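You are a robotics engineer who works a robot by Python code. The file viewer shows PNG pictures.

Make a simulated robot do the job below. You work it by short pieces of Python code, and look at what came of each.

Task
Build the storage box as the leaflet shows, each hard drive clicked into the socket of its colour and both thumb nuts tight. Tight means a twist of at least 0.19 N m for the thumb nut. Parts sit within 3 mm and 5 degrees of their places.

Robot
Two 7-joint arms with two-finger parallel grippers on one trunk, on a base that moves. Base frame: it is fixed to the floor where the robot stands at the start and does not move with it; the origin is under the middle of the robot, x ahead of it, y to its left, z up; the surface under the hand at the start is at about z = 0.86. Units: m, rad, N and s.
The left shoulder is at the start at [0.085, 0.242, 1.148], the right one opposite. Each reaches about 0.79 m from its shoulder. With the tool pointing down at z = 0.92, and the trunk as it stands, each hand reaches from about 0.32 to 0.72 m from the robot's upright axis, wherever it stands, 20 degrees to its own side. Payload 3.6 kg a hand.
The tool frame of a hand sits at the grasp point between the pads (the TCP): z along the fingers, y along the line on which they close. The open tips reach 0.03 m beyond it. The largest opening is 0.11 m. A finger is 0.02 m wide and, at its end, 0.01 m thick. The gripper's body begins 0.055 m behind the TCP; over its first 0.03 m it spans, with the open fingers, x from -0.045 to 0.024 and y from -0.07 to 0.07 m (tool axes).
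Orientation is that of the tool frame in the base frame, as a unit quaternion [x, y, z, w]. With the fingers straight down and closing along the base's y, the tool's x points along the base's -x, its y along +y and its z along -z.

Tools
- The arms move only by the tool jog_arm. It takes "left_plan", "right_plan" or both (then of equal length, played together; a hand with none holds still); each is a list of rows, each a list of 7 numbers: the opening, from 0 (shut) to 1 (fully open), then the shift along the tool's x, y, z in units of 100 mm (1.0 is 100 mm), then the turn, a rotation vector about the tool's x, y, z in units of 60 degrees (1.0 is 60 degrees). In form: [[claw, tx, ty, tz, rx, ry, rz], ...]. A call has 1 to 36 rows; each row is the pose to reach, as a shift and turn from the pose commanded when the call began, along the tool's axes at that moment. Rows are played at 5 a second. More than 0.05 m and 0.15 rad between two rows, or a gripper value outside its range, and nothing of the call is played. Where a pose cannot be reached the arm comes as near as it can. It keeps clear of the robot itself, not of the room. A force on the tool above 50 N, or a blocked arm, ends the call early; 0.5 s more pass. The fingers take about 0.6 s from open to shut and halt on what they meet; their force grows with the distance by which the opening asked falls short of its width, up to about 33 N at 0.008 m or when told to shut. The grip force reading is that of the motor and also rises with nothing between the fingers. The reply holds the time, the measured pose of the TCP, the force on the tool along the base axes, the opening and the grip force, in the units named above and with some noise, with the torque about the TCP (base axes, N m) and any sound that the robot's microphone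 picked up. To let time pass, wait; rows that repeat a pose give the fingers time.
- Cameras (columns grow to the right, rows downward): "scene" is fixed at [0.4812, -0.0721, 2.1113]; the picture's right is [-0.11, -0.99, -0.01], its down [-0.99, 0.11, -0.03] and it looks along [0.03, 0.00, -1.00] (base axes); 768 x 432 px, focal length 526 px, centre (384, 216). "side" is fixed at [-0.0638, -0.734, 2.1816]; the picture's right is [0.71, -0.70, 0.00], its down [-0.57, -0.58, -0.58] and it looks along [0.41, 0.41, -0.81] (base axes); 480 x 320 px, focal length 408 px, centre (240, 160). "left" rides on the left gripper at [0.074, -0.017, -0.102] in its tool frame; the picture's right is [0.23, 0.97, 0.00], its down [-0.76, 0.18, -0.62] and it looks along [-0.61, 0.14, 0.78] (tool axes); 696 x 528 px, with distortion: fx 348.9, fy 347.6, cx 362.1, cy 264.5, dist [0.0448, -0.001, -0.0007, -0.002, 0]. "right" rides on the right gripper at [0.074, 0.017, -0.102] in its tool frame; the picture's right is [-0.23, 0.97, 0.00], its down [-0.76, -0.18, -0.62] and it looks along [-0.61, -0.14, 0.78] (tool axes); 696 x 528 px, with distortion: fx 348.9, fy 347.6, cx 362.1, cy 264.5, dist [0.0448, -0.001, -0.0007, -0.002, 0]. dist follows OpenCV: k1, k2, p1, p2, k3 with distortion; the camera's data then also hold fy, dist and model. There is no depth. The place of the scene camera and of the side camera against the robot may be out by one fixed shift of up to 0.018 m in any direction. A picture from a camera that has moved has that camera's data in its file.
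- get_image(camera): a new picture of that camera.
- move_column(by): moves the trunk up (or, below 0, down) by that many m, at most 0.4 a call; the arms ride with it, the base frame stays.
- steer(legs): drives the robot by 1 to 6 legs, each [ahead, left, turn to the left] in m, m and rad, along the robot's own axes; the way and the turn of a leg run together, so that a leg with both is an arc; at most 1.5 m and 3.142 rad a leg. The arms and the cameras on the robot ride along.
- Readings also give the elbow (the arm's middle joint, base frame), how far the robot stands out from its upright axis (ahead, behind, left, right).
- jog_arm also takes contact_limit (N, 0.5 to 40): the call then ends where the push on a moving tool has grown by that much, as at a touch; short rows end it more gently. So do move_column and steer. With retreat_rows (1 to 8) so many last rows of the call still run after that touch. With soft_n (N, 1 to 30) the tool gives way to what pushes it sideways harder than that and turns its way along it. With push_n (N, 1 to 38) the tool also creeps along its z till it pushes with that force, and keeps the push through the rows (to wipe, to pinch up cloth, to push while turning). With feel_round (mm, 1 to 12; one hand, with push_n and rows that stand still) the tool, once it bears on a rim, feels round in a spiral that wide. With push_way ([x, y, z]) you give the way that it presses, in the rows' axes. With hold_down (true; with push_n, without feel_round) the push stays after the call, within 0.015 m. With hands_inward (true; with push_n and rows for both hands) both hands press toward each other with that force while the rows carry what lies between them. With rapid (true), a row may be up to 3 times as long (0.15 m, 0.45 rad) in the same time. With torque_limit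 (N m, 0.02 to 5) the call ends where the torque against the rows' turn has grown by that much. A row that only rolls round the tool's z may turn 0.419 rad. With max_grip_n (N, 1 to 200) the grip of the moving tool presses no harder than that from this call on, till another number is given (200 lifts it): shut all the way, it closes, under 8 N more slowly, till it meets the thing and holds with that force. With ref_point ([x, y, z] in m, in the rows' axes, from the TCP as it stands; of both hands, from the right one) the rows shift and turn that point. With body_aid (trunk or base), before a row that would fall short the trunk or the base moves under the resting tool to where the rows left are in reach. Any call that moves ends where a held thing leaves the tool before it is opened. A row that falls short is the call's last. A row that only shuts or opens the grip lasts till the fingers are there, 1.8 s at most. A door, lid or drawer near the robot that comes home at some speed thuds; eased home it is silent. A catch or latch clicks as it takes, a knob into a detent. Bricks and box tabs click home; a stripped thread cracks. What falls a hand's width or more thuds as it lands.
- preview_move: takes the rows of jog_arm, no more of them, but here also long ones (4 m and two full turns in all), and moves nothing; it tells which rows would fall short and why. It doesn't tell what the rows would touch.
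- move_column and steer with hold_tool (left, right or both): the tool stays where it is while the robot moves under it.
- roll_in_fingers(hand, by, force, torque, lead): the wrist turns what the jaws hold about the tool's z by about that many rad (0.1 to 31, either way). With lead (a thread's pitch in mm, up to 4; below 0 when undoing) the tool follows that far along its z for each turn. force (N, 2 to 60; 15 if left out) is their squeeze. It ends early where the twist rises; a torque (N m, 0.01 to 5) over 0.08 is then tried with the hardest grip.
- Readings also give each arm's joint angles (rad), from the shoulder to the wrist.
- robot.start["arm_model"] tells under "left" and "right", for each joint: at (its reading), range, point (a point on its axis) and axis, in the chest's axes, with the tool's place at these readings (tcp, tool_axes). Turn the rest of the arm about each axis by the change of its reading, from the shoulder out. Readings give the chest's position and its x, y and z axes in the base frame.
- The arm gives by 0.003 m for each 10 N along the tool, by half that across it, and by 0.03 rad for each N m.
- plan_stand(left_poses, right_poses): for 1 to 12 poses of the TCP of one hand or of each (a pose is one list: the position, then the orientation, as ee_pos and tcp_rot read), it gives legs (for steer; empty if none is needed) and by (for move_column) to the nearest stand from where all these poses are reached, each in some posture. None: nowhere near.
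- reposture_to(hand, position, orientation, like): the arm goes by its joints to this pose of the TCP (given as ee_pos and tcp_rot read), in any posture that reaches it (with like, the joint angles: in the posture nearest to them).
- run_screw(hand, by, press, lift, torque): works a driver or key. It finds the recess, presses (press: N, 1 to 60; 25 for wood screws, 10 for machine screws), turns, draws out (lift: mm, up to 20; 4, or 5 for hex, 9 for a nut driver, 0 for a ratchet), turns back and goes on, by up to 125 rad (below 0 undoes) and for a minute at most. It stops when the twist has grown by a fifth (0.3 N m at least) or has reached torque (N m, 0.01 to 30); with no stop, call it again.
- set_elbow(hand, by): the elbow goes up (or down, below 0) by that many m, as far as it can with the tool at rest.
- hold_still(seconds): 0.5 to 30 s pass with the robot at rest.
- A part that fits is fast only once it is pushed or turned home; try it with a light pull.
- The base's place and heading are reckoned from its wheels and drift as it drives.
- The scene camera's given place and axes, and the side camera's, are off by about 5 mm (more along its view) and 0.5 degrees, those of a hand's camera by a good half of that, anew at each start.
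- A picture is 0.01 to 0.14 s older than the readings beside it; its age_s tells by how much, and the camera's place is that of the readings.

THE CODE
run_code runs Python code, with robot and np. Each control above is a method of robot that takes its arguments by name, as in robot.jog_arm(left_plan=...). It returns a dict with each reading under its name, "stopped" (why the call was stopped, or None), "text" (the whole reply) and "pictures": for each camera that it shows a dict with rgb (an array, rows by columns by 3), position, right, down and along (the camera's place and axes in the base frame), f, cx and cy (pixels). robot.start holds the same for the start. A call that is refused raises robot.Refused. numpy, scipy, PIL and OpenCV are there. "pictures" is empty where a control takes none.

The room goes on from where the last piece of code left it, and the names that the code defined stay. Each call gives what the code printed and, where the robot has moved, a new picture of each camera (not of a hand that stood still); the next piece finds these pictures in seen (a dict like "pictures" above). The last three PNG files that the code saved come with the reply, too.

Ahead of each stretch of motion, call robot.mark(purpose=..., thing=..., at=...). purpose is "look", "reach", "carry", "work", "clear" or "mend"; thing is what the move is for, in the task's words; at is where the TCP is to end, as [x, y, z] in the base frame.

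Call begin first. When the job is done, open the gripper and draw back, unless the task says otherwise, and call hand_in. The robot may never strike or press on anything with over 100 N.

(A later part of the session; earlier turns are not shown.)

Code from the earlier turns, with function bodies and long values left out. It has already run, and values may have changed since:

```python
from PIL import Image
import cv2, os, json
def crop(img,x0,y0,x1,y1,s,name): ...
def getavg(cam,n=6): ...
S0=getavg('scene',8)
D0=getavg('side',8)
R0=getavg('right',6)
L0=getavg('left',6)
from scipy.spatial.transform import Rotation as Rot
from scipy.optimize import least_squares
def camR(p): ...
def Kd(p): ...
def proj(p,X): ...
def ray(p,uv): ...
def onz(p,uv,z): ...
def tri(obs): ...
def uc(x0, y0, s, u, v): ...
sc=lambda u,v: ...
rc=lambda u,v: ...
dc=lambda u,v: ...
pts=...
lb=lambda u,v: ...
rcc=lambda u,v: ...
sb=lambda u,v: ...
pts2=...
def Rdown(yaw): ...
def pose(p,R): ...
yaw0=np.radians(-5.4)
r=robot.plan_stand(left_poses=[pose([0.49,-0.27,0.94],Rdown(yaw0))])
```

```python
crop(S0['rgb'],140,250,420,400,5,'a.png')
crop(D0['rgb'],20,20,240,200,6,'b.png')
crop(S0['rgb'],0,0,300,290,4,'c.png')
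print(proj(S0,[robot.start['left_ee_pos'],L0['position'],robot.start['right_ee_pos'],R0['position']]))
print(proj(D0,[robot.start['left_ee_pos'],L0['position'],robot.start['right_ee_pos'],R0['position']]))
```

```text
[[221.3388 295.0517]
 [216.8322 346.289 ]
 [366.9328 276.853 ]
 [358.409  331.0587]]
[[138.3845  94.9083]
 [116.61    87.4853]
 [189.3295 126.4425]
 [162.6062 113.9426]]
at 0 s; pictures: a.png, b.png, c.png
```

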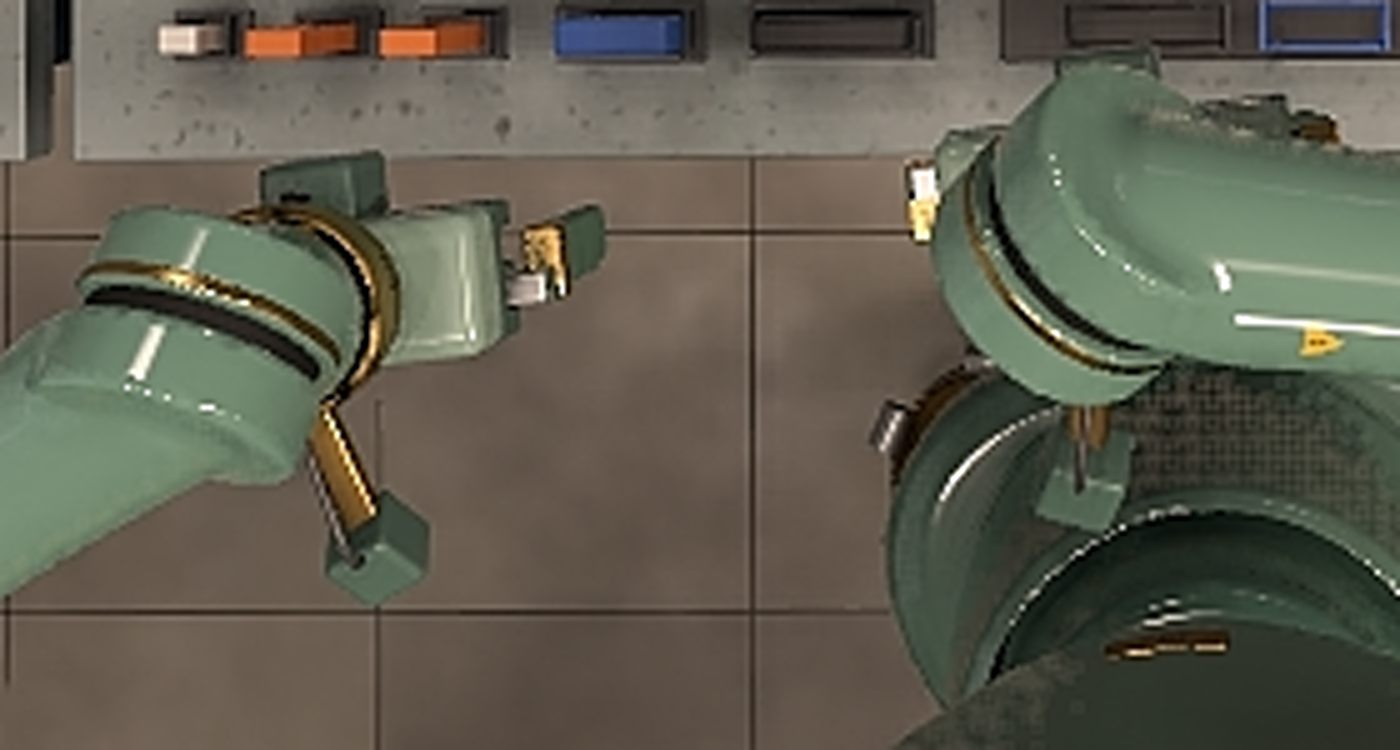

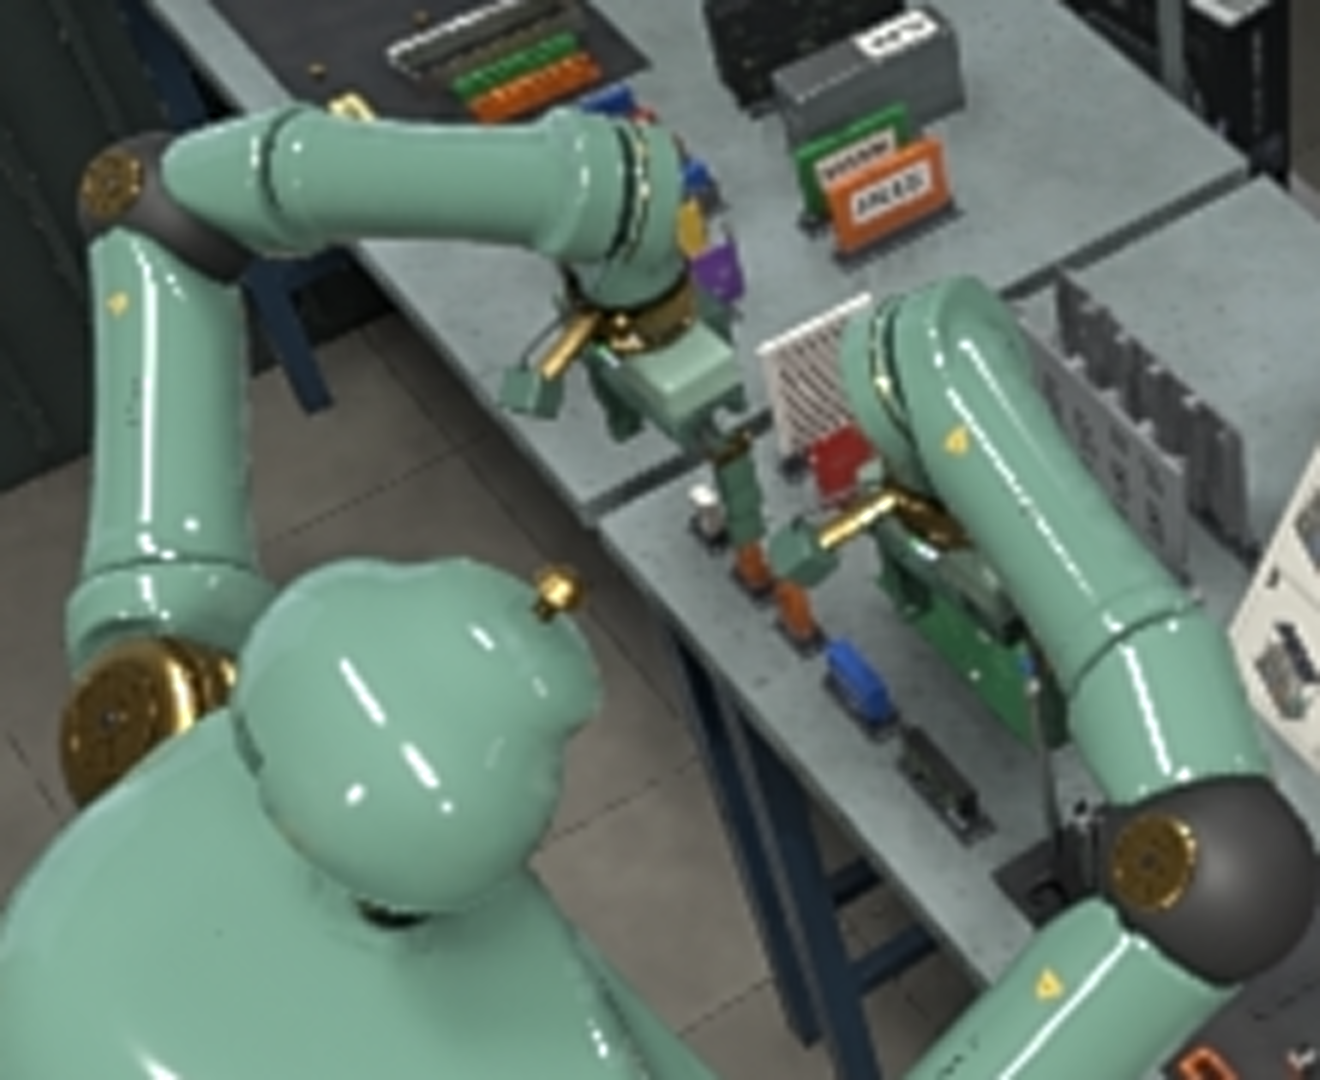

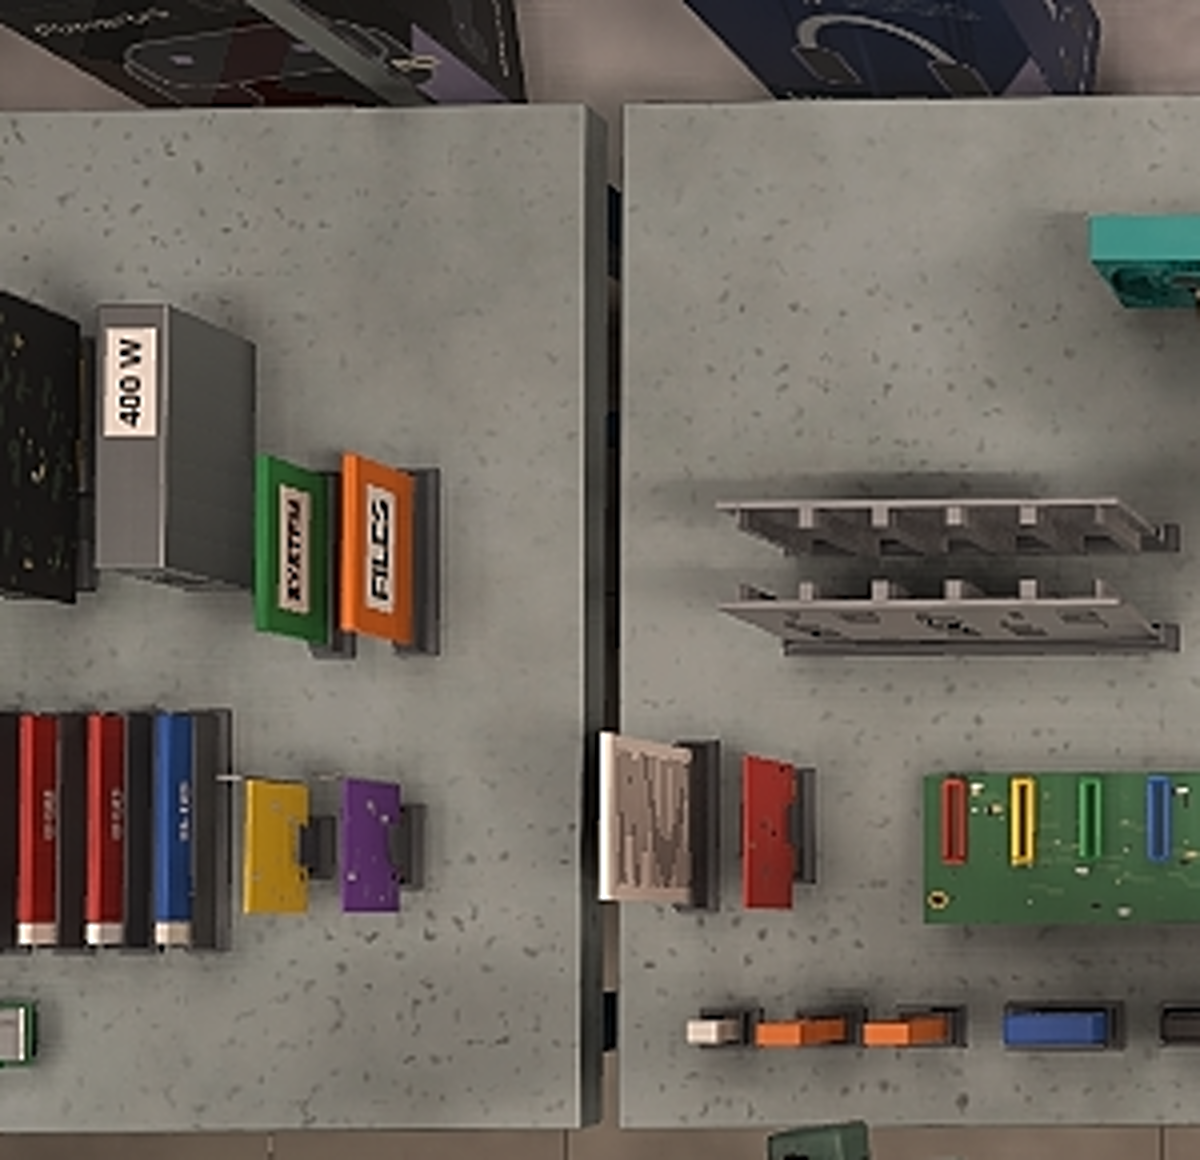

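```python
AM=robot.start['arm_model']
def fk(side,q,full=False):
    m=AM[side]; R=np.eye(3); t=np.zeros(3); pts=[]; axs=[]
    for i in range(7):
        p=R@np.array(m['point'][i])+t; a=R@np.array(m['axis'][i]); a/=np.linalg.norm(a)
        pts.append(p); axs.append(a)
        Ri=Rot.from_rotvec(a*(q[i]-m['at'][i])).as_matrix()
        R=Ri@R; t=Ri@(t-p)+p
    T=R@np.array(m['tcp'])+t; A=R@np.array(m['tool_axes']).T
    return (T,A,np.array(pts),np.array(axs)) if full else (T,A)
def chest(r): return np.array(r['chest position']),np.array(r['chest axes']).T
def fkb(side,r):
    c,C=chest(r); T,A=fk(side,r[side+'_joint angles']); return c+C@T,C@A
for s in ['left','right']: print(fkb(s,robot.start),robot.start[s+'_ee_pos'])
def rows_from(p0,R0_,wps):
    out=[]
    for g,p,R in wps:
        d=R0_.inv().apply(np.array(p)-p0)*10; rv=(R0_.inv()*R).as_rotvec()/(np.pi/3)
        out.append([float(g)]+[float(x) for x in d]+[float(x) for x in rv])
    return out
st=robot.start
pl=np.array(st['left_ee_pos']); Rl=Rot.from_quat(st['left_tcp_rot'])
for tgt in [[0.9,0.09,0.95],[0.8,0.15,0.95],[0.75,0.15,0.95],[0.7,0.2,0.95],[0.49,-0.15,0.95]]:
    r=robot.preview_move(left_plan=rows_from(pl,Rl,[(1,[tgt[0],tgt[1],1.14],Rdown(yaw0-np.pi/2)),(1,tgt,Rdown(yaw0-np.pi/2))]))
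    print(tgt,r['text'])
print(r.keys())
```

```text
(array([0.4013, 0.2437, 1.1419]), array([[-1.    , -0.0001,  0.0016],
       [-0.0001,  1.    ,  0.0004],
       [-0.0016,  0.0004, -1.    ]])) [0.4017, 0.2437, 1.1413]
(array([ 0.4109, -0.0287,  1.1919]), array([[-0.9999,  0.0006, -0.0016],
       [ 0.0007,  1.    ,  0.    ],
       [ 0.0016,  0.    , -0.9999]])) [0.4106, -0.0286, 1.1912]
[0.9, 0.09, 0.95] left hand would fall short: row 1, 2 (row 1: the arm is stretched; short by 0.256 m and 0.82 rad; no clear posture reaches the last pose from here; it does with the base 0.3 m ahead and 0.0 to the left; with body_aid the robot looks for a place from which the rows are in reach)
[0.8, 0.15, 0.95] left hand would fall short: row 1, 2 (row 1: the arm is stretched; short by 0.146 m and 0.593 rad; no clear posture reaches the last pose from here; it does with the base 0.2 m ahead and 0.0 to the left; with body_aid the robot looks for a place from which the rows are in reach)
[0.75, 0.15, 0.95] left hand would fall short: row 1, 2 (row 1: the arm is stretched; short by 0.096 m and 0.436 rad; no clear posture reaches the last pose from here; it does with the base 0.1 m ahead and 0.0 to the left and the trunk moved by -0.15; with body_aid the robot looks for a place from which the rows are in reach)
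[0.7, 0.2, 0.95] left hand would fall short: row 1, 2 (row 1: the arm is stretched; short by 0.04 m and 0.227 rad; the last pose is in reach with the trunk moved by -0.05 m; with body_aid the robot looks for a place from which the rows are in reach)
[0.49, -0.15, 0.95] left hand would fall short: row 1, 2 (row 1: the arm would meet the other arm; short by 0.22 m and 0.908 rad; another posture of the arm reaches the last pose; with body_aid the robot looks for a place from which the rows are in reach)
dict_keys(['stopped', 'text', 'left hand would fall short', 'pictures'])
at 0 s; pictures: scene, side
```

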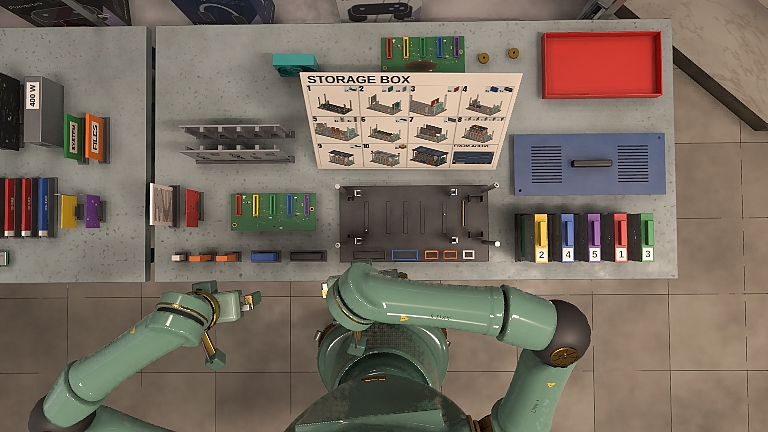

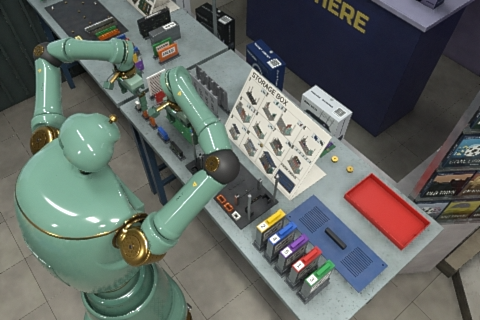

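```python
def adj(p,x):  # x: shift (3, base) + rotvec (3, base)
    q=dict(p); R=Rot.from_rotvec(x[3:6]).as_matrix()@camR(p)
    q['position']=p['position']+x[:3]; q['right'],q['down'],q['along']=R.T
    return q
allp=dict(pts); allp.update(pts2)
allp['leafTR']=[(S0,uc(290,60,6,1397,80)),(D0,uc(200,50,7,921,608))]
allp['leafTL']=[(S0,uc(290,60,6,58,74)),(D0,uc(200,50,7,372,124))]
allp['leafBR']=[(S0,uc(290,60,6,1232,657)),(D0,uc(200,50,7,632,1051))]
allp['leafBL']=[(S0,sb(891,294)),(R0,rc(1459,617)),(L0,lb(207,765))]
allp['nut1']=[(S0,uc(250,10,5,1169,239)),(D0,uc(200,50,7,944,761))]
allp['nut2']=[(S0,uc(250,10,5,1318,213)),(D0,uc(200,50,7,1050,831))]
allp['lidhole1']=[(S0,sc(801,282)),(D0,dc(719,400)),(R0,rc(334,631))]
allp['lidhole2']=[(S0,sc(1357,70)),(D0,dc(1277,689))]
allp['tabFL']=[(S0,uc(0,0,4,621,1127)),(D0,uc(20,20,6,600,519))]
allp['tabBL']=[(S0,uc(0,0,4,624,105)),(D0,uc(20,20,6,1268,176))]
allp['filtF']=[(S0,sb(59,574)),(D0,uc(20,20,6,761,349)),(L0,lb(1324,984))]
allp['d3F']=[(S0,sc(1336,568)),(D0,dc(845,819))]
allp['d3B']=[(S0,sc(1334,373)),(D0,dc(990,690))]
cams=[S0,D0,L0,R0]; names=list(allp)
ci=lambda p:[i for i,c in enumerate(cams) if c is p][0]
X0=np.array([tri(allp[k])[0] for k in names])
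def res(x):
    sh=x[:3]; cx=x[3:27].reshape(4,6).copy(); X=x[27:].reshape(-1,3)
    r=[sh/0.009,(cx[:2,:3]/0.003).ravel(),(cx[:2,3:]/0.005).ravel(),(cx[2:,:3]/0.0018).ravel(),(cx[2:,3:]/0.003).ravel()]
    cx[:2,:3]+=sh; cc=[adj(c,v) for c,v in zip(cams,cx)]
    for k,Xi in zip(names,X):
        for p,uv in allp[k]: r.append((proj(cc[ci(p)],Xi)[0]-uv)/0.5)
    g=lambda k:X[names.index(k)][2]
    r.append([(g('tabFL')-g('tabBL'))/0.001,(g('tabFL')+0.002-g('leafBL'))/0.002,(g('leafBR')-g('leafBL'))/0.001,(g('FRcorner')-g('FLcorner'))/0.001,(g('BLcorner')-g('FLcorner'))/0.001,(g('lidhole1')-g('lidhole2'))/0.001,(g('tabFL')-0.86)/0.004])
    return np.concatenate(r)
sol=least_squares(res,np.r_[np.zeros(27),X0.ravel()],loss='soft_l1',x_scale=0.001)
x=sol.x; print('cost',sol.cost,'shift',x[:3]); cx=x[3:27].reshape(4,6).copy(); print(cx); cx[:2,:3]+=x[:3]
Sa,Da,La,Ra=[adj(c,v) for c,v in zip(cams,cx)]
XX=dict(zip(names,x[27:].reshape(-1,3)))
d=XX['FLcorner']-XX['FRcorner']; yawT=np.arctan2(-d[0],d[1]); cT=(XX['FRcorner']+XX['BLcorner'])/2; print(np.degrees(yawT),cT)
def toT(X): return Rot.from_euler('z',-yawT).apply(np.array(X)-[cT[0],cT[1],0])
def frT(X): return Rot.from_euler('z',yawT).apply(np.array(X,float))+[cT[0],cT[1],0]
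for k in names: print(k,XX[k],toT(XX[k])*1000)
```

```text
cost 19.51964533583604 shift [ 0.0028 -0.0135 -0.0024]
[[ 0.0001 -0.0004 -0.0012  0.0107  0.0007 -0.0067]
 [ 0.0002 -0.0004  0.0009 -0.0028 -0.0052  0.0025]
 [ 0.0017  0.0005 -0.     -0.0001 -0.0006 -0.0004]
 [-0.002  -0.0002 -0.0003 -0.001   0.0014  0.002 ]]
-6.068836865373571 [ 0.5025 -0.1363  0.868 ]
FRcorner [ 0.3951 -0.3003  0.8679] [ -89.3788 -174.3542  867.91  ]
FLcorner [0.4319 0.0458 0.8681] [-89.3788 173.6282 868.0521]
BLcorner [0.6098 0.0276 0.8681] [ 89.3788 174.3542 868.07  ]
FRpost [ 0.4402 -0.2924  1.0383] [ -45.3664 -161.7815 1038.2764]
BLpost [0.5925 0.0161 1.0383] [  73.3928  161.0855 1038.302 ]
FLstud [0.474  0.0283 1.0518] [ -45.7438  160.7054 1051.8007]
white [ 0.4156 -0.2546  0.8834] [ -73.8204 -126.7735  883.3533]
pinR [ 0.5149 -0.2089  0.8853] [ 20.     -70.8308 885.2626]
pinL [ 0.4983 -0.0246  0.8866] [-15.9796 110.6245 886.6312]
holeL [0.5463 0.2817 0.8807] [ -0.641  420.3181 880.6818]
boardFL [0.5327 0.2913 0.8802] [-15.1841 428.4402 880.183 ]
boardBL [0.6195 0.2831 0.8804] [ 72.0611 429.4636 880.449 ]
battBL [0.4747 0.2441 0.9043] [-67.8254 375.3755 904.3313]
battBR [0.4692 0.193  0.9058] [-67.8803 323.9454 905.8249]
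dispBL [0.4642 0.1537 0.8999] [-68.7133 284.3217 899.8929]
dispBR [0.4563 0.0851 0.9009] [-69.267  215.3236 900.8908]
redsock [0.5901 0.2663 0.8865] [ 44.5437 409.6066 886.5408]
yelsock [0.5864 0.2264 0.8865] [ 45.1249 369.5497 886.5444]
leafTR [ 0.7546 -0.3605  1.1276] [ 274.3986 -196.2342 1127.6041]
leafTL [0.8055 0.0551 1.1292] [ 281.1339  222.4328 1129.1512]
leafBR [ 0.6076 -0.3424  0.8649] [ 126.3425 -193.8217  864.8727]
leafBL [0.6585 0.0752 0.8648] [132.7586 226.852  864.7955]
nut1 [ 0.8721 -0.3448  0.8742] [ 389.564  -168.2247  874.1543]
nut2 [ 0.8759 -0.4157  0.8746] [ 400.8747 -238.3646  874.5829]
lidhole1 [ 0.5499 -0.3911  0.8789] [  74.092  -248.3272  878.8668]
lidhole2 [ 0.6362 -0.726   0.8789] [ 195.3148 -572.2073  878.8994]
tabFL [0.4333 0.4898 0.8621] [-134.9895  615.2879  862.1383]
tabBL [1.0456 0.4273 0.8621] [480.4646 617.8778 862.0768]
filtF [0.5605 0.4271 0.9873] [ -1.8462 566.4653 987.3085]
d3F [ 0.3643 -0.6177  1.0024] [ -86.4471 -493.3103 1002.3561]
d3B [ 0.465  -0.6277  1.0063] [  14.6533 -492.5295 1006.3201]
at 0 s; pictures: none, as the robot has not moved
```

```python
def Rt(yawdeg): return Rdown(yawT+np.radians(yawdeg))
def T(u,v,z): return frT([u/1000,v/1000,z/1000])
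def instand(stand,p,R):
    Rs=Rot.from_euler('z',stand[2]); return Rs.inv().apply(np.array(p)-[stand[0],stand[1],0]),Rs.inv()*R
def dense(p0,R0_,wps,dp=0.05,dr=0.2):
    out=[]
    for g,p,R in wps:
        rv=(R0_.inv()*R).as_rotvec(); n=max(1,int(np.ceil(max(np.linalg.norm(p-p0)/dp,np.linalg.norm(rv)/dr))))
        for i in range(1,n+1): out.append((g,p0+(p-p0)*i/n,R0_*Rot.from_rotvec(rv*i/n)))
        p0,R0_=p,R
    return out
pr=np.array(st['right_ee_pos']); Rr=Rot.from_quat(st['right_tcp_rot'])
def prev_stand(stand,lw,rpark=[0.33,-0.42,1.15]):
    lw=[(1,pl,Rl)]+[(1,*instand(stand,p,R)) for p,R in lw]
    rw=[(1,np.array(rpark),Rr)]*len(lw)
    r=robot.preview_move(left_plan=rows_from(pl,Rl,lw),right_plan=rows_from(pr,Rr,rw))
    return r['text']
tests={'fanpl':[(T(15,-141,1130),Rt(0)),(T(15,-141,955),Rt(0))],
'fanpl180':[(T(15,100,1130),Rt(-90)),(T(15,-141,1130),Rt(-179)),(T(15,-141,955),Rt(-179))],
'filt':[(T(45,566,1100),Rt(0)),(T(45,566,990),Rt(0))],
'disp':[(T(-74,250,1050),Rt(-90)),(T(-74,250,910),Rt(-90))],
'disppl':[(T(-74,107,1080),Rt(-90)),(T(-74,107,910),Rt(-90))],
'battpl':[(T(-74,23,1080),Rt(-90)),(T(-74,23,910),Rt(-90))],
'orpl':[(T(-74,-84,1100),Rt(-90)),(T(-74,-84,930),Rt(-90))],
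'whpl':[(T(-74,-127,1100),Rt(-90)),(T(-74,-127,930),Rt(-90))],
'whpl0':[(T(-74,-127,1100),Rt(0)),(T(-74,-127,930),Rt(0))],
'wallB':[(T(215,410,1100),Rt(-90)),(T(215,410,1000),Rt(-90))],
}
for stand in [(0.06,-0.08,yawT),(0.08,-0.1,np.radians(-15))]:
    print(stand)
    for k,w in tests.items(): print('  ',k,prev_stand(stand,w))
```

```text
(0.06, -0.08, np.float64(-0.10592118506718066))
   fanpl right hand would fall short: row 1, 2, 3 (row 1: joint 1, 7 at its end (1 is at the shoulder); short by 0.109 m and 0.0 rad; another posture of the arm reaches the last pose; with body_aid the robot looks for a place from which the rows are in reach)
   fanpl180 right hand would fall short: row 1, 2, 3, 4 (row 1: joint 1, 7 at its end (1 is at the shoulder); short by 0.109 m and 0.0 rad; another posture of the arm reaches the last pose; with body_aid the robot looks for a place from which the rows are in reach)
   filt right hand would fall short: row 1, 2, 3 (row 1: joint 1, 7 at its end (1 is at the shoulder); short by 0.109 m and 0.0 rad; another posture of the arm reaches the last pose; with body_aid the robot looks for a place from which the rows are in reach)
   disp right hand would fall short: row 1, 2, 3 (row 1: joint 1, 7 at its end (1 is at the shoulder); short by 0.109 m and 0.0 rad; another posture of the arm reaches the last pose; with body_aid the robot looks for a place from which the rows are in reach)
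   disppl right hand would fall short: row 1, 2, 3 (row 1: joint 1, 7 at its end (1 is at the shoulder); short by 0.109 m and 0.0 rad; another posture of the arm reaches the last pose; with body_aid the robot looks for a place from which the rows are in reach)
   battpl right hand would fall short: row 1, 2, 3 (row 1: joint 1, 7 at its end (1 is at the shoulder); short by 0.109 m and 0.0 rad; another posture of the arm reaches the last pose; with body_aid the robot looks for a place from which the rows are in reach)
   orpl right hand would fall short: row 1, 2, 3 (row 1: joint 1, 7 at its end (1 is at the shoulder); short by 0.109 m and 0.0 rad; another posture of the arm reaches the last pose; with body_aid the robot looks for a place from which the rows are in reach)
   whpl right hand would fall short: row 1, 2, 3 (row 1: joint 1, 7 at its end (1 is at the shoulder); short by 0.109 m and 0.0 rad; another posture of the arm reaches the last pose; with body_aid the robot looks for a place from which the rows are in reach)
   whpl0 right hand would fall short: row 1, 2, 3 (row 1: joint 1, 7 at its end (1 is at the shoulder); short by 0.109 m and 0.0 rad; another posture of the arm reaches the last pose; with body_aid the robot looks for a place from which the rows are in reach)
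   wallB left hand would fall short: row 2 (row 2: the arm is stretched; short by 0.011 m and 0.052 rad; another posture of the arm reaches the last pose; with body_aid the robot looks for a place from which the rows are in reach)
right hand would fall short: row 1, 2, 3 (row 1: joint 1, 7 at its end (1 is at the shoulder); short by 0.109 m and 0.0 rad; another posture of the arm reaches the last pose; with body_aid the robot looks for a place from which the rows are in reach)
(0.08, -0.1, np.float64(-0.2617993877991494))
   fanpl right hand would fall short: row 1, 2, 3 (row 1: joint 1, 7 at its end (1 is at the shoulder); short by 0.109 m and 0.0 rad; another posture of the arm reaches the last pose; with body_aid the robot looks for a place from which the rows are in reach)
   fanpl180 right hand would fall short: row 1, 2, 3, 4 (row 1: joint 1, 7 at its end (1 is at the shoulder); short by 0.109 m and 0.0 rad; another posture of the arm reaches the last pose; with body_aid the robot looks for a place from which the rows are in reach)
   filt right hand would fall short: row 1, 2, 3 (row 1: joint 1, 7 at its end (1 is at the shoulder); short by 0.109 m and 0.0 rad; another posture of the arm reaches the last pose; with body_aid the robot looks for a place from which the rows are in reach)
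   disp left hand would fall short: row 3 (row 3: joint 4 at its end (1 is at the shoulder); short by 0.118 m and 0.0 rad; the last pose is in reach with the trunk moved by 0.05 m; with body_aid the robot looks for a place from which the rows are in reach)
right hand would fall short: row 1, 2, 3 (row 1: joint 1, 7 at its end (1 is at the shoulder); short by 0.109 m and 0.0 rad; another posture of the arm reaches the last pose; with body_aid the robot looks for a place from which the rows are in reach)
   disppl right hand would fall short: row 1, 2, 3 (row 1: joint 1, 7 at its end (1 is at the shoulder); short by 0.109 m and 0.0 rad; another posture of the arm reaches the last pose; with body_aid the robot looks for a place from which the rows are in reach)
   battpl right hand would fall short: row 1, 2, 3 (row 1: joint 1, 7 at its end (1 is at the shoulder); short by 0.109 m and 0.0 rad; another posture of the arm reaches the last pose; with body_aid the robot looks for a place from which the rows are in reach)
   orpl right hand would fall short: row 1, 2, 3 (row 1: joint 1, 7 at its end (1 is at the shoulder); short by 0.109 m and 0.0 rad; another posture of the arm reaches the last pose; with body_aid the robot looks for a place from which the rows are in reach)
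   whpl right hand would fall short: row 1, 2, 3 (row 1: joint 1, 7 at its end (1 is at the shoulder); short by 0.109 m and 0.0 rad; another posture of the arm reaches the last pose; with body_aid the robot looks for a place from which the rows are in reach)
   whpl0 right hand would fall short: row 1, 2, 3 (row 1: joint 1, 7 at its end (1 is at the shoulder); short by 0.109 m and 0.0 rad; another posture of the arm reaches the last pose; with body_aid the robot looks for a place from which the rows are in reach)
   wallB right hand would fall short: row 1, 2, 3 (row 1: joint 1, 7 at its end (1 is at the shoulder); short by 0.109 m and 0.0 rad; another posture of the arm reaches the last pose; with body_aid the robot looks for a place from which the rows are in reach)
at 0 s; pictures: scene, side
```

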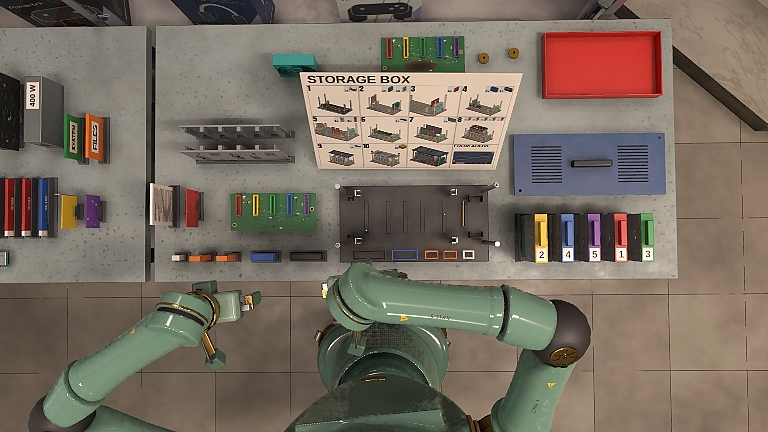

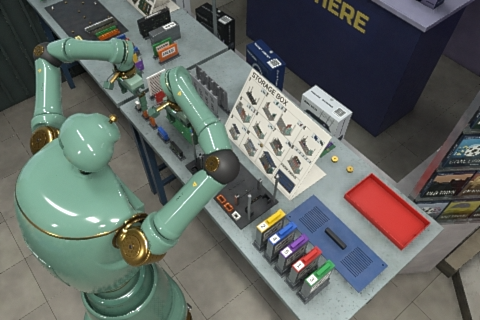

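```python
def ik(side,p,R,q0,c,C,it=60,null=True):
    lim=np.array(AM[side]['range']); q=np.array(q0,float)
    pc=C.T@(np.array(p)-c); Rc=C.T@R.as_matrix(); mid=lim.mean(1); half=(lim[:,1]-lim[:,0])/2
    for k in range(it):
        Tt,A,P_,ax=fk(side,q,True)
        e=np.r_[pc-Tt,0.3*Rot.from_matrix(Rc@A.T).as_rotvec()]
        J=np.vstack([np.cross(ax,Tt-P_).T,0.3*ax.T])
        Ji=J.T@np.linalg.inv(J@J.T+1e-5*np.eye(6))
        dq=Ji@e
        if null and k<it-8:
            z=(q-mid)/half; dq+=(np.eye(7)-Ji@J)@(-0.15*z**7)
        n=np.abs(dq).max(); 
        if n>0.2: dq*=0.2/n
        q=np.clip(q+dq,lim[:,0],lim[:,1])
    Tt,A,P_,ax=fk(side,q,True)
    return q,np.linalg.norm(pc-Tt)+0.3*np.linalg.norm(Rot.from_matrix(Rc@A.T).as_rotvec()),c+C@P_[3]
c0,C0=chest(st)
def follow(side,stand,wps,q,p0,R0_):
    for p,R in wps:
        p,R=instand(stand,p,R)
        for g,pp,RR in dense(p0,R0_,[(1,p,R)]): q,e,el=ik(side,pp,RR,q,c0,C0,it=14)
        q,e,el=ik(side,p,R,q,c0,C0,it=30)
        print('   ',np.round(q,2),round(e,4),np.round(el,2)); p0,R0_=p,R
    return q
W=(0.07,-0.08,yawT)
qr=np.array(st['right_joint angles']); ql=np.array(st['left_joint angles'])
print('right, present branch, yaw -180')
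follow('right',W,[(T(-35,-300,1150),Rt(-90)),(T(-35,-270,1020),Rt(-179)),(T(-35,-490,1020),Rt(-179)),(T(-35,-490,1190),Rt(-179)),(T(15,100,1190),Rt(-179)),(T(15,100,1030),Rt(-179)),(T(135,-410,1100),Rt(-90)),(T(135,-410,900),Rt(-90)),(T(15,0,1070),Rt(-90))],qr,pr,Rr)
print('right, flipped, yaw 0')
qf=qr.copy(); qf[4]+=np.pi; qf[5]*=-1; qf[6]+=np.pi; print(fk('right',qf)[0])
follow('right',W,[(T(-35,-300,1150),Rt(0)),(T(-35,-270,1020),Rt(0)),(T(-35,-490,1020),Rt(0)),(T(-35,-490,1190),Rt(0)),(T(15,100,1190),Rt(0)),(T(15,100,1030),Rt(0)),(T(135,-410,1100),Rt(90)),(T(135,-410,900),Rt(90)),(T(15,0,1070),Rt(90))],qf,pr,Rr)
print('left')
follow('left',W,[w for k in ['fanpl','filt','disp','disppl','whpl','wallB'] for w in tests[k]],ql,pl,Rl)
```

```text
right, present branch, yaw -180
    [ 2.47  1.12 -1.78  1.99 -1.96  2.33 -1.53] 0.0 [ 0.21 -0.51  1.25]
    [ 2.06  1.15 -1.7   2.2  -2.03  1.98  0.38] 0.0 [ 0.23 -0.52  1.19]
    [ 2.01  1.55 -1.64  1.83 -2.28  2.19 -0.5 ] 0.0 [ 0.12 -0.55  1.16]
    [ 2.92  1.27 -2.25  1.55 -2.46  2.75 -0.97] 0.0 [ 0.15 -0.53  1.25]
    [ 2.38 -0.14 -1.66  1.08 -1.67  2.11  0.49] 0.0 [ 0.33 -0.17  1.32]
    [ 2.07 -0.07 -1.72  1.39 -1.78  1.77  0.86] 0.0 [ 0.38 -0.19  1.24]
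    [ 2.25  0.86 -1.96  1.14 -2.    2.1  -2.05] 0.0 [ 0.29 -0.46  1.24]
    [ 1.76  0.94 -1.79  1.25 -1.99  1.65 -1.76] 0.0 [ 0.29 -0.48  1.14]
    [ 2.13  0.25 -1.66  1.67 -1.81  1.87 -0.77] 0.0 [ 0.37 -0.29  1.26]
right, flipped, yaw 0
[ 0.4793 -0.0815  0.2785]
    [ 2.59  1.1  -1.93  1.99  2.86 -2.24  1.68] 0.0034 [ 0.2  -0.51  1.26]
    [ 2.12  1.15 -1.78  2.2   2.4  -1.94  1.67] 0.0 [ 0.23 -0.51  1.2 ]
    [ 1.96  1.55 -1.59  1.83  2.39 -2.19  1.06] 0.0 [ 0.12 -0.55  1.16]
    [ 2.97  1.24 -2.41  1.56  2.86 -2.62  1.3 ] 0.0696 [ 0.15 -0.53  1.25]
    [ 2.25 -0.14 -1.47  1.08  2.84 -2.29  2.14] 0.0 [ 0.35 -0.17  1.3 ]
    [ 1.94 -0.06 -1.57  1.39  2.39 -1.95  2.09] 0.0 [ 0.39 -0.19  1.21]
    [ 2.08  0.89 -1.64  1.14  2.52 -2.29 -0.47] 0.0 [ 0.29 -0.46  1.22]
    [ 1.57  0.95 -1.47  1.25  2.05 -1.81 -0.7 ] 0.0 [ 0.29 -0.48  1.11]
    [ 2.06  0.25 -1.59  1.67  2.51 -1.95  0.49] 0.0 [ 0.38 -0.29  1.24]
left
    [ 2.11 -0.34 -1.43  0.92  2.63 -2.24  2.11] 0.0 [0.35 0.11 1.25]
    [ 1.73 -0.28 -1.55  1.14  2.17 -1.93  2.04] 0.0 [0.38 0.13 1.14]
    [ 2.24  1.22 -1.78  1.23  2.53 -2.37  0.89] 0.0 [0.21 0.53 1.21]
    [ 1.87  1.31 -1.61  1.34  2.25 -2.01  0.7 ] 0.0 [0.19 0.54 1.16]
    [ 2.18  1.08 -1.69  2.33  2.55 -1.98  0.33] 0.0 [0.24 0.5  1.22]
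    [ 1.69  1.1  -1.7   2.37  1.97 -1.77  0.26] 0.0 [0.25 0.51 1.13]
    [ 2.22  0.57 -1.63  2.16  2.59 -1.84  0.58] 0.0 [0.33 0.38 1.27]
    [ 1.76  0.56 -1.75  2.24  1.99 -1.71  0.64] 0.0 [0.37 0.38 1.14]
    [ 2.11 -0.2  -1.46  1.44  2.59 -2.03  0.78] 0.0 [0.36 0.15 1.26]
    [ 1.7  -0.2  -1.62  1.55  2.11 -1.86  0.77] 0.0 [0.39 0.15 1.13]
    [ 1.97  0.34 -1.18  0.16  2.01 -2.34 -0.9 ] 0.0018 [0.38 0.32 1.22]
    [ 2.97 -0.4  -0.29  0.03  2.78 -2.58 -3.  ] 1.6027 [0.16 0.11 1.42]
at 0 s; pictures: none, as the robot has not moved
```

```python
fa=lambda u,v:uc(250,10,5,u,v)
for nm,uv,z in [('fanTBL',fa(112,220),0.942),('fanTBR',fa(320,218),0.942),('fanTFL',fa(112,275),0.942),('fanTFR',fa(320,274),0.942),('fanbotFL',fa(156,335),0.862),
  ('wallB_L',sb(195,81),0.99),('wallB_R',sb(696,77),0.99),('wallF_L',sb(198,208),0.99),('wallF_R',sb(699,203),0.99),('wallFholderL',sb(281,262),0.866),('wallFholderR',sb(773,262),0.866),('cardT1',sb(232,393),0.93),('cardT2',sb(230,585),0.93),('filtB',sb(59,366),0.987)]:
    print(nm,toT(onz(Sa,uv,z))*1000)
fanp=T(375,262,955); print(fanp)
for A in [(0.15,0.0,np.radians(-30)),(0.17,-0.04,np.radians(-25)),(0.2,-0.05,np.radians(-20)),(0.15,-0.05,np.radians(-35))]:
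    print(A)
    follow('left',A,[(T(300,330,1160),Rt(-70)),(T(375,262,1080),Rt(-90)),(T(375,262,955),Rt(-90))],ql,pl,Rl)
    print(prev_stand(A,[(T(300,330,1160),Rt(-70)),(T(375,262,1080),Rt(-90)),(T(375,262,955),Rt(-90))],rpark=pr))
```

```text
fanTBL [381.3649 317.3854 942.    ]
fanTBR [381.1161 223.6091 942.    ]
fanTFL [356.3816 317.3736 942.    ]
fanTFR [355.7133 223.6624 942.    ]
fanbotFL [353.128  314.6473 862.    ]
wallB_L [210.066  508.0892 990.    ]
wallB_R [209.6406 291.5761 990.    ]
wallF_L [155.112  506.4463 990.    ]
wallF_R [155.2959 290.2831 990.    ]
wallFholderL [148.692  517.2646 866.    ]
wallFholderR [146.6314 281.8356 866.    ]
cardT1 [ 80.5793 515.0572 930.    ]
cardT2 [ -6.1696 515.4613 930.    ]
filtB [ 87.7848 567.5206 987.    ]
[0.9031 0.0845 0.955 ]
(0.15, 0.0, np.float64(-0.5235987755982988))
    [ 2.4   1.02 -1.93  1.18  2.72 -2.42  0.26] 0.0 [0.24 0.49 1.25]
    [ 1.96  0.74 -1.53  0.78  2.38 -2.28 -0.29] 0.0 [0.33 0.43 1.2 ]
    [ 1.66  0.81 -1.39  0.91  2.11 -1.99 -0.4 ] 0.0 [0.32 0.45 1.13]
every row is in reach
(0.17, -0.04, np.float64(-0.4363323129985824))
    [ 2.39  0.99 -1.91  1.21  2.73 -2.4   0.22] 0.0 [0.25 0.49 1.26]
    [ 1.97  0.74 -1.55  0.86  2.4  -2.26 -0.29] 0.0 [0.33 0.43 1.2 ]
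    [ 1.67  0.8  -1.41  0.98  2.12 -1.98 -0.41] 0.0 [0.32 0.45 1.13]
every row is in reach
(0.2, -0.05, np.float64(-0.3490658503988659))
    [ 2.38  0.94 -1.89  1.29  2.74 -2.36  0.24] 0.0 [0.26 0.48 1.26]
    [ 1.98  0.7  -1.58  0.98  2.44 -2.24 -0.24] 0.0 [0.34 0.42 1.21]
    [ 1.68  0.75 -1.45  1.09  2.14 -1.97 -0.35] 0.0 [0.33 0.43 1.13]
every row is in reach
(0.15, -0.05, np.float64(-0.6108652381980153))
    [ 2.62  1.24 -2.08  1.25  2.76 -2.58  0.29] 0.0 [0.18 0.53 1.24]
    [ 2.06  1.03 -1.66  0.97  2.42 -2.27 -0.31] 0.0 [0.26 0.49 1.2 ]
    [ 1.7   1.1  -1.49  1.08  2.16 -1.94 -0.46] 0.0 [0.25 0.51 1.14]
every row is in reach
at 0 s; pictures: scene, side
```

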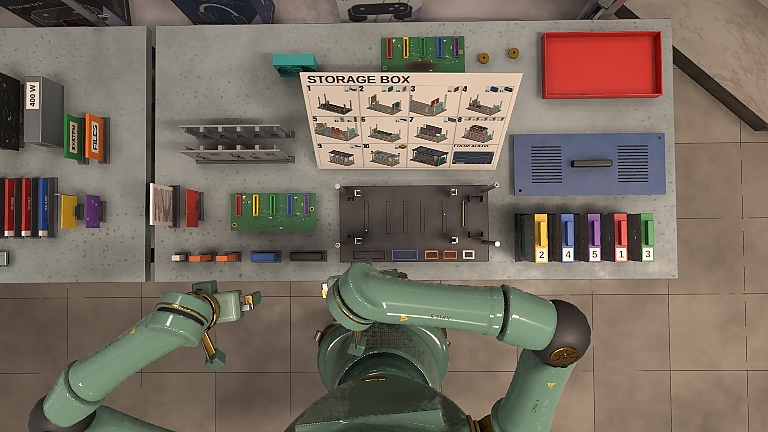

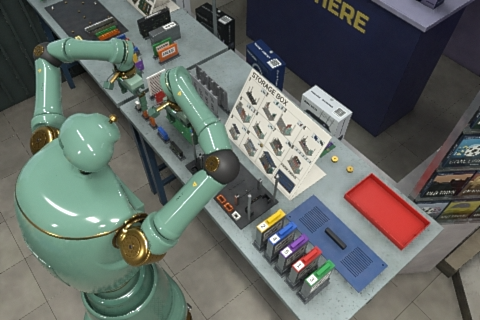

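```python
LOG=[]; PICS=[dict(cam='left',p=L0,r=st,stand=0,tag='L0'),dict(cam='right',p=R0,r=st,stand=0,tag='R0')]
last=st; STAND=0
def brief(r,sides=('left','right')):
    print('t',r.get('time_s'),'stopped:',r.get('stopped'))
    for s in sides:
        if s+'_ee_pos' in r:
            print(' ',s,'T',np.round(toT(r[s+'_ee_pos'])*1000,1),'F',r[s+'_wrist_force'],'M',r[s+'_moment'],'w',r[s+'_width'],'gf',r[s+'_gripper_force'],'q',np.round(r[s+'_joint angles'],2))
def arc(dx,dy,th):
    if abs(th)<1e-6: return [dx,dy,0.]
    V=np.array([[np.sin(th),-(1-np.cos(th))],[1-np.cos(th),np.sin(th)]])/th
    a=np.linalg.solve(V,[dx,dy]); return [float(a[0]),float(a[1]),float(th)]
robot.mark(purpose='reach',thing='fan',at=[float(v) for v in T(368,272,960)])
r=robot.steer(legs=[arc(0.17,0.0,np.radians(-25))]); LOG.append(r); last=r; STAND=1
print(r['text']); print(r['pictures'].keys())
```

```text
time_s: 3.0
left_ee_pos: [0.64, 0.0481, 1.1398]
left_tcp_rot: [0.217, 0.976, 0.0, -0.001]
left_wrist_force: [-0.4, -0.3, 0.6]
left_moment: [0.0, -0.01, -0.04]
left_width: 0.1099
left_gripper_force: 0.0
left_joint angles: [2.327, 0.967, -1.628, 2.035, 2.857, -2.243, 1.918]
left_elbow: [0.6102, 0.327, 1.2555]
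right_ee_pos: [0.5341, -0.2019, 1.1906]
right_tcp_rot: [0.218, 0.976, 0.0, -0.001]
right_wrist_force: [0.1, -0.2, 0.5]
right_moment: [0.03, 0.04, 0.06]
right_width: 0.1099
right_gripper_force: 0.0
right_joint angles: [2.443, 0.286, -1.656, 1.632, -1.576, 2.021, -2.471]
right_elbow: [0.3377, -0.4113, 1.342]
trunk travel left (down, up): [-0.264, 0.499]
robot x, y, heading: [0.171, -0.0009, -0.441]
stands out: [0.47, 0.304, 0.547, 0.361]
chest position: [0.2343, -0.0285, 1.1524]
chest axes: [[0.8899, -0.4183, -0.182], [0.4254, 0.905, -0.0001], [0.1648, -0.0773, 0.9833]]
dict_keys([])
at 3 s; pictures: scene, right, left, side
```

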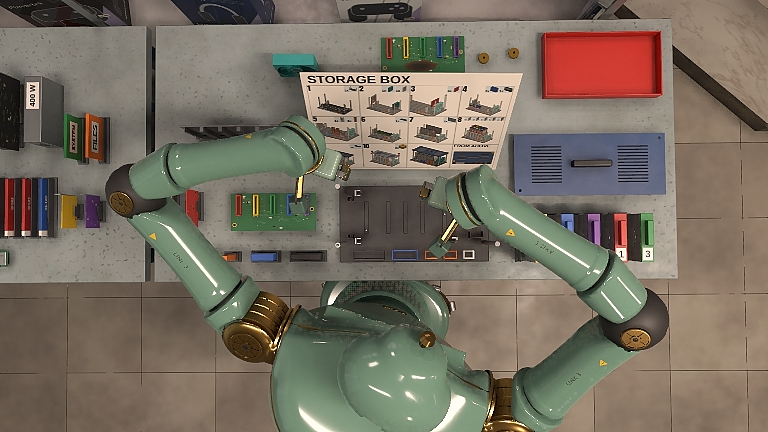

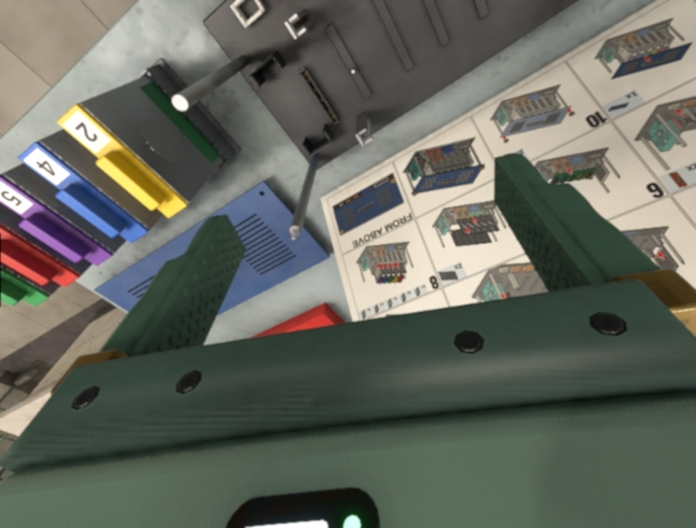

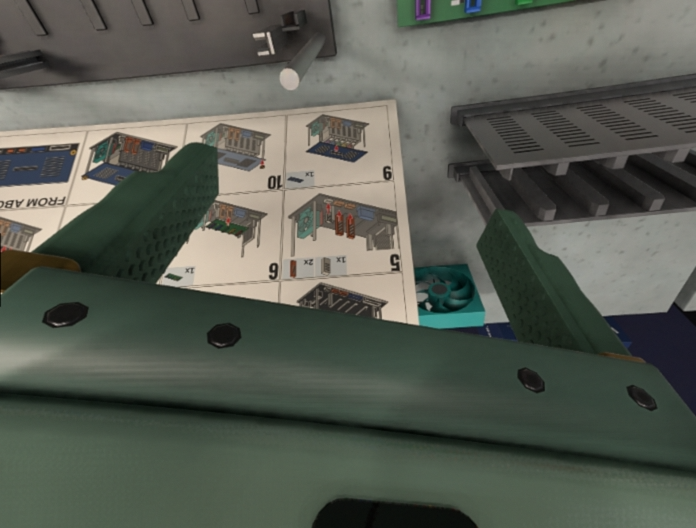

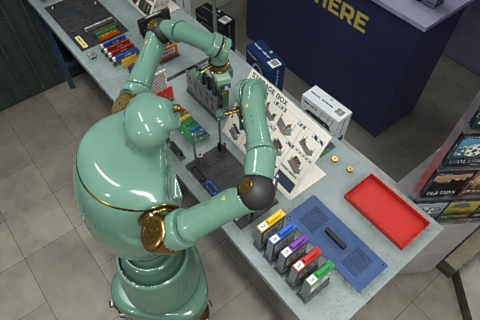

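```python
def keep(cam,tag,p=None):
    if p is None: p=seen[cam]
    PICS.append(dict(cam=cam,p=p,r=last,stand=STAND,tag=tag)); return p
L1=keep('left','L1'); R1=keep('right','R1')
def relcam(side,p,r):
    Rq=Rot.from_quat(r[side+'_tcp_rot']); return Rq.inv().apply(p['position']-r[side+'_ee_pos'])*1000
print(relcam('left',L0,st),relcam('left',L1,last),relcam('right',R0,st),relcam('right',R1,last))
def rectify(p,O,ex,ey,w,h,res,interp=cv2.INTER_CUBIC,img=None):
    nx,ny=int(w/res),int(h/res)
    gx,gy=np.meshgrid((np.arange(nx)+0.5)*res,(np.arange(ny)+0.5)*res)
    X=O+gx[...,None]*ex+gy[...,None]*ey
    Xc=(X-p['position'])@camR(p); K,d=Kd(p)
    zz=np.maximum(Xc[...,2],1e-3); a=Xc[...,0]/zz; b=Xc[...,1]/zz; r2=np.minimum(a*a+b*b,9)
    k=1+d[0]*r2+d[1]*r2*r2
    ad=a*k+2*d[2]*a*b+d[3]*(r2+2*a*a); bd=b*k+d[2]*(r2+2*b*b)+2*d[3]*a*b
    return cv2.remap(p['rgb'] if img is None else img,(K[0,0]*ad+K[0,2]).astype(np.float32),(K[1,1]*bd+K[1,2]).astype(np.float32),interp)
O=XX['leafTL']; ex=XX['leafTR']-O; w=np.linalg.norm(ex); ex/=w; ey=XX['leafBL']-O; h=np.linalg.norm(ey); ey/=h
Image.fromarray(rectify(L1,O,ex,ey,w,h,0.00028)).save('a.png')
Image.fromarray(rectify(R1,O,ex,ey,w,h,0.00028)).save('b.png')
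Image.fromarray(rectify(Sa,O,ex,ey,w,h,0.00028)).save('c.png')
```

```text
[ 74.5657 -17.2492 -99.7   ] [  75.6169  -16.7765 -103.2453] [  73.8064   17.1064 -103.1186] [  74.645    16.3363 -102.3616]
at 3 s; pictures: a.png, b.png, c.png
```

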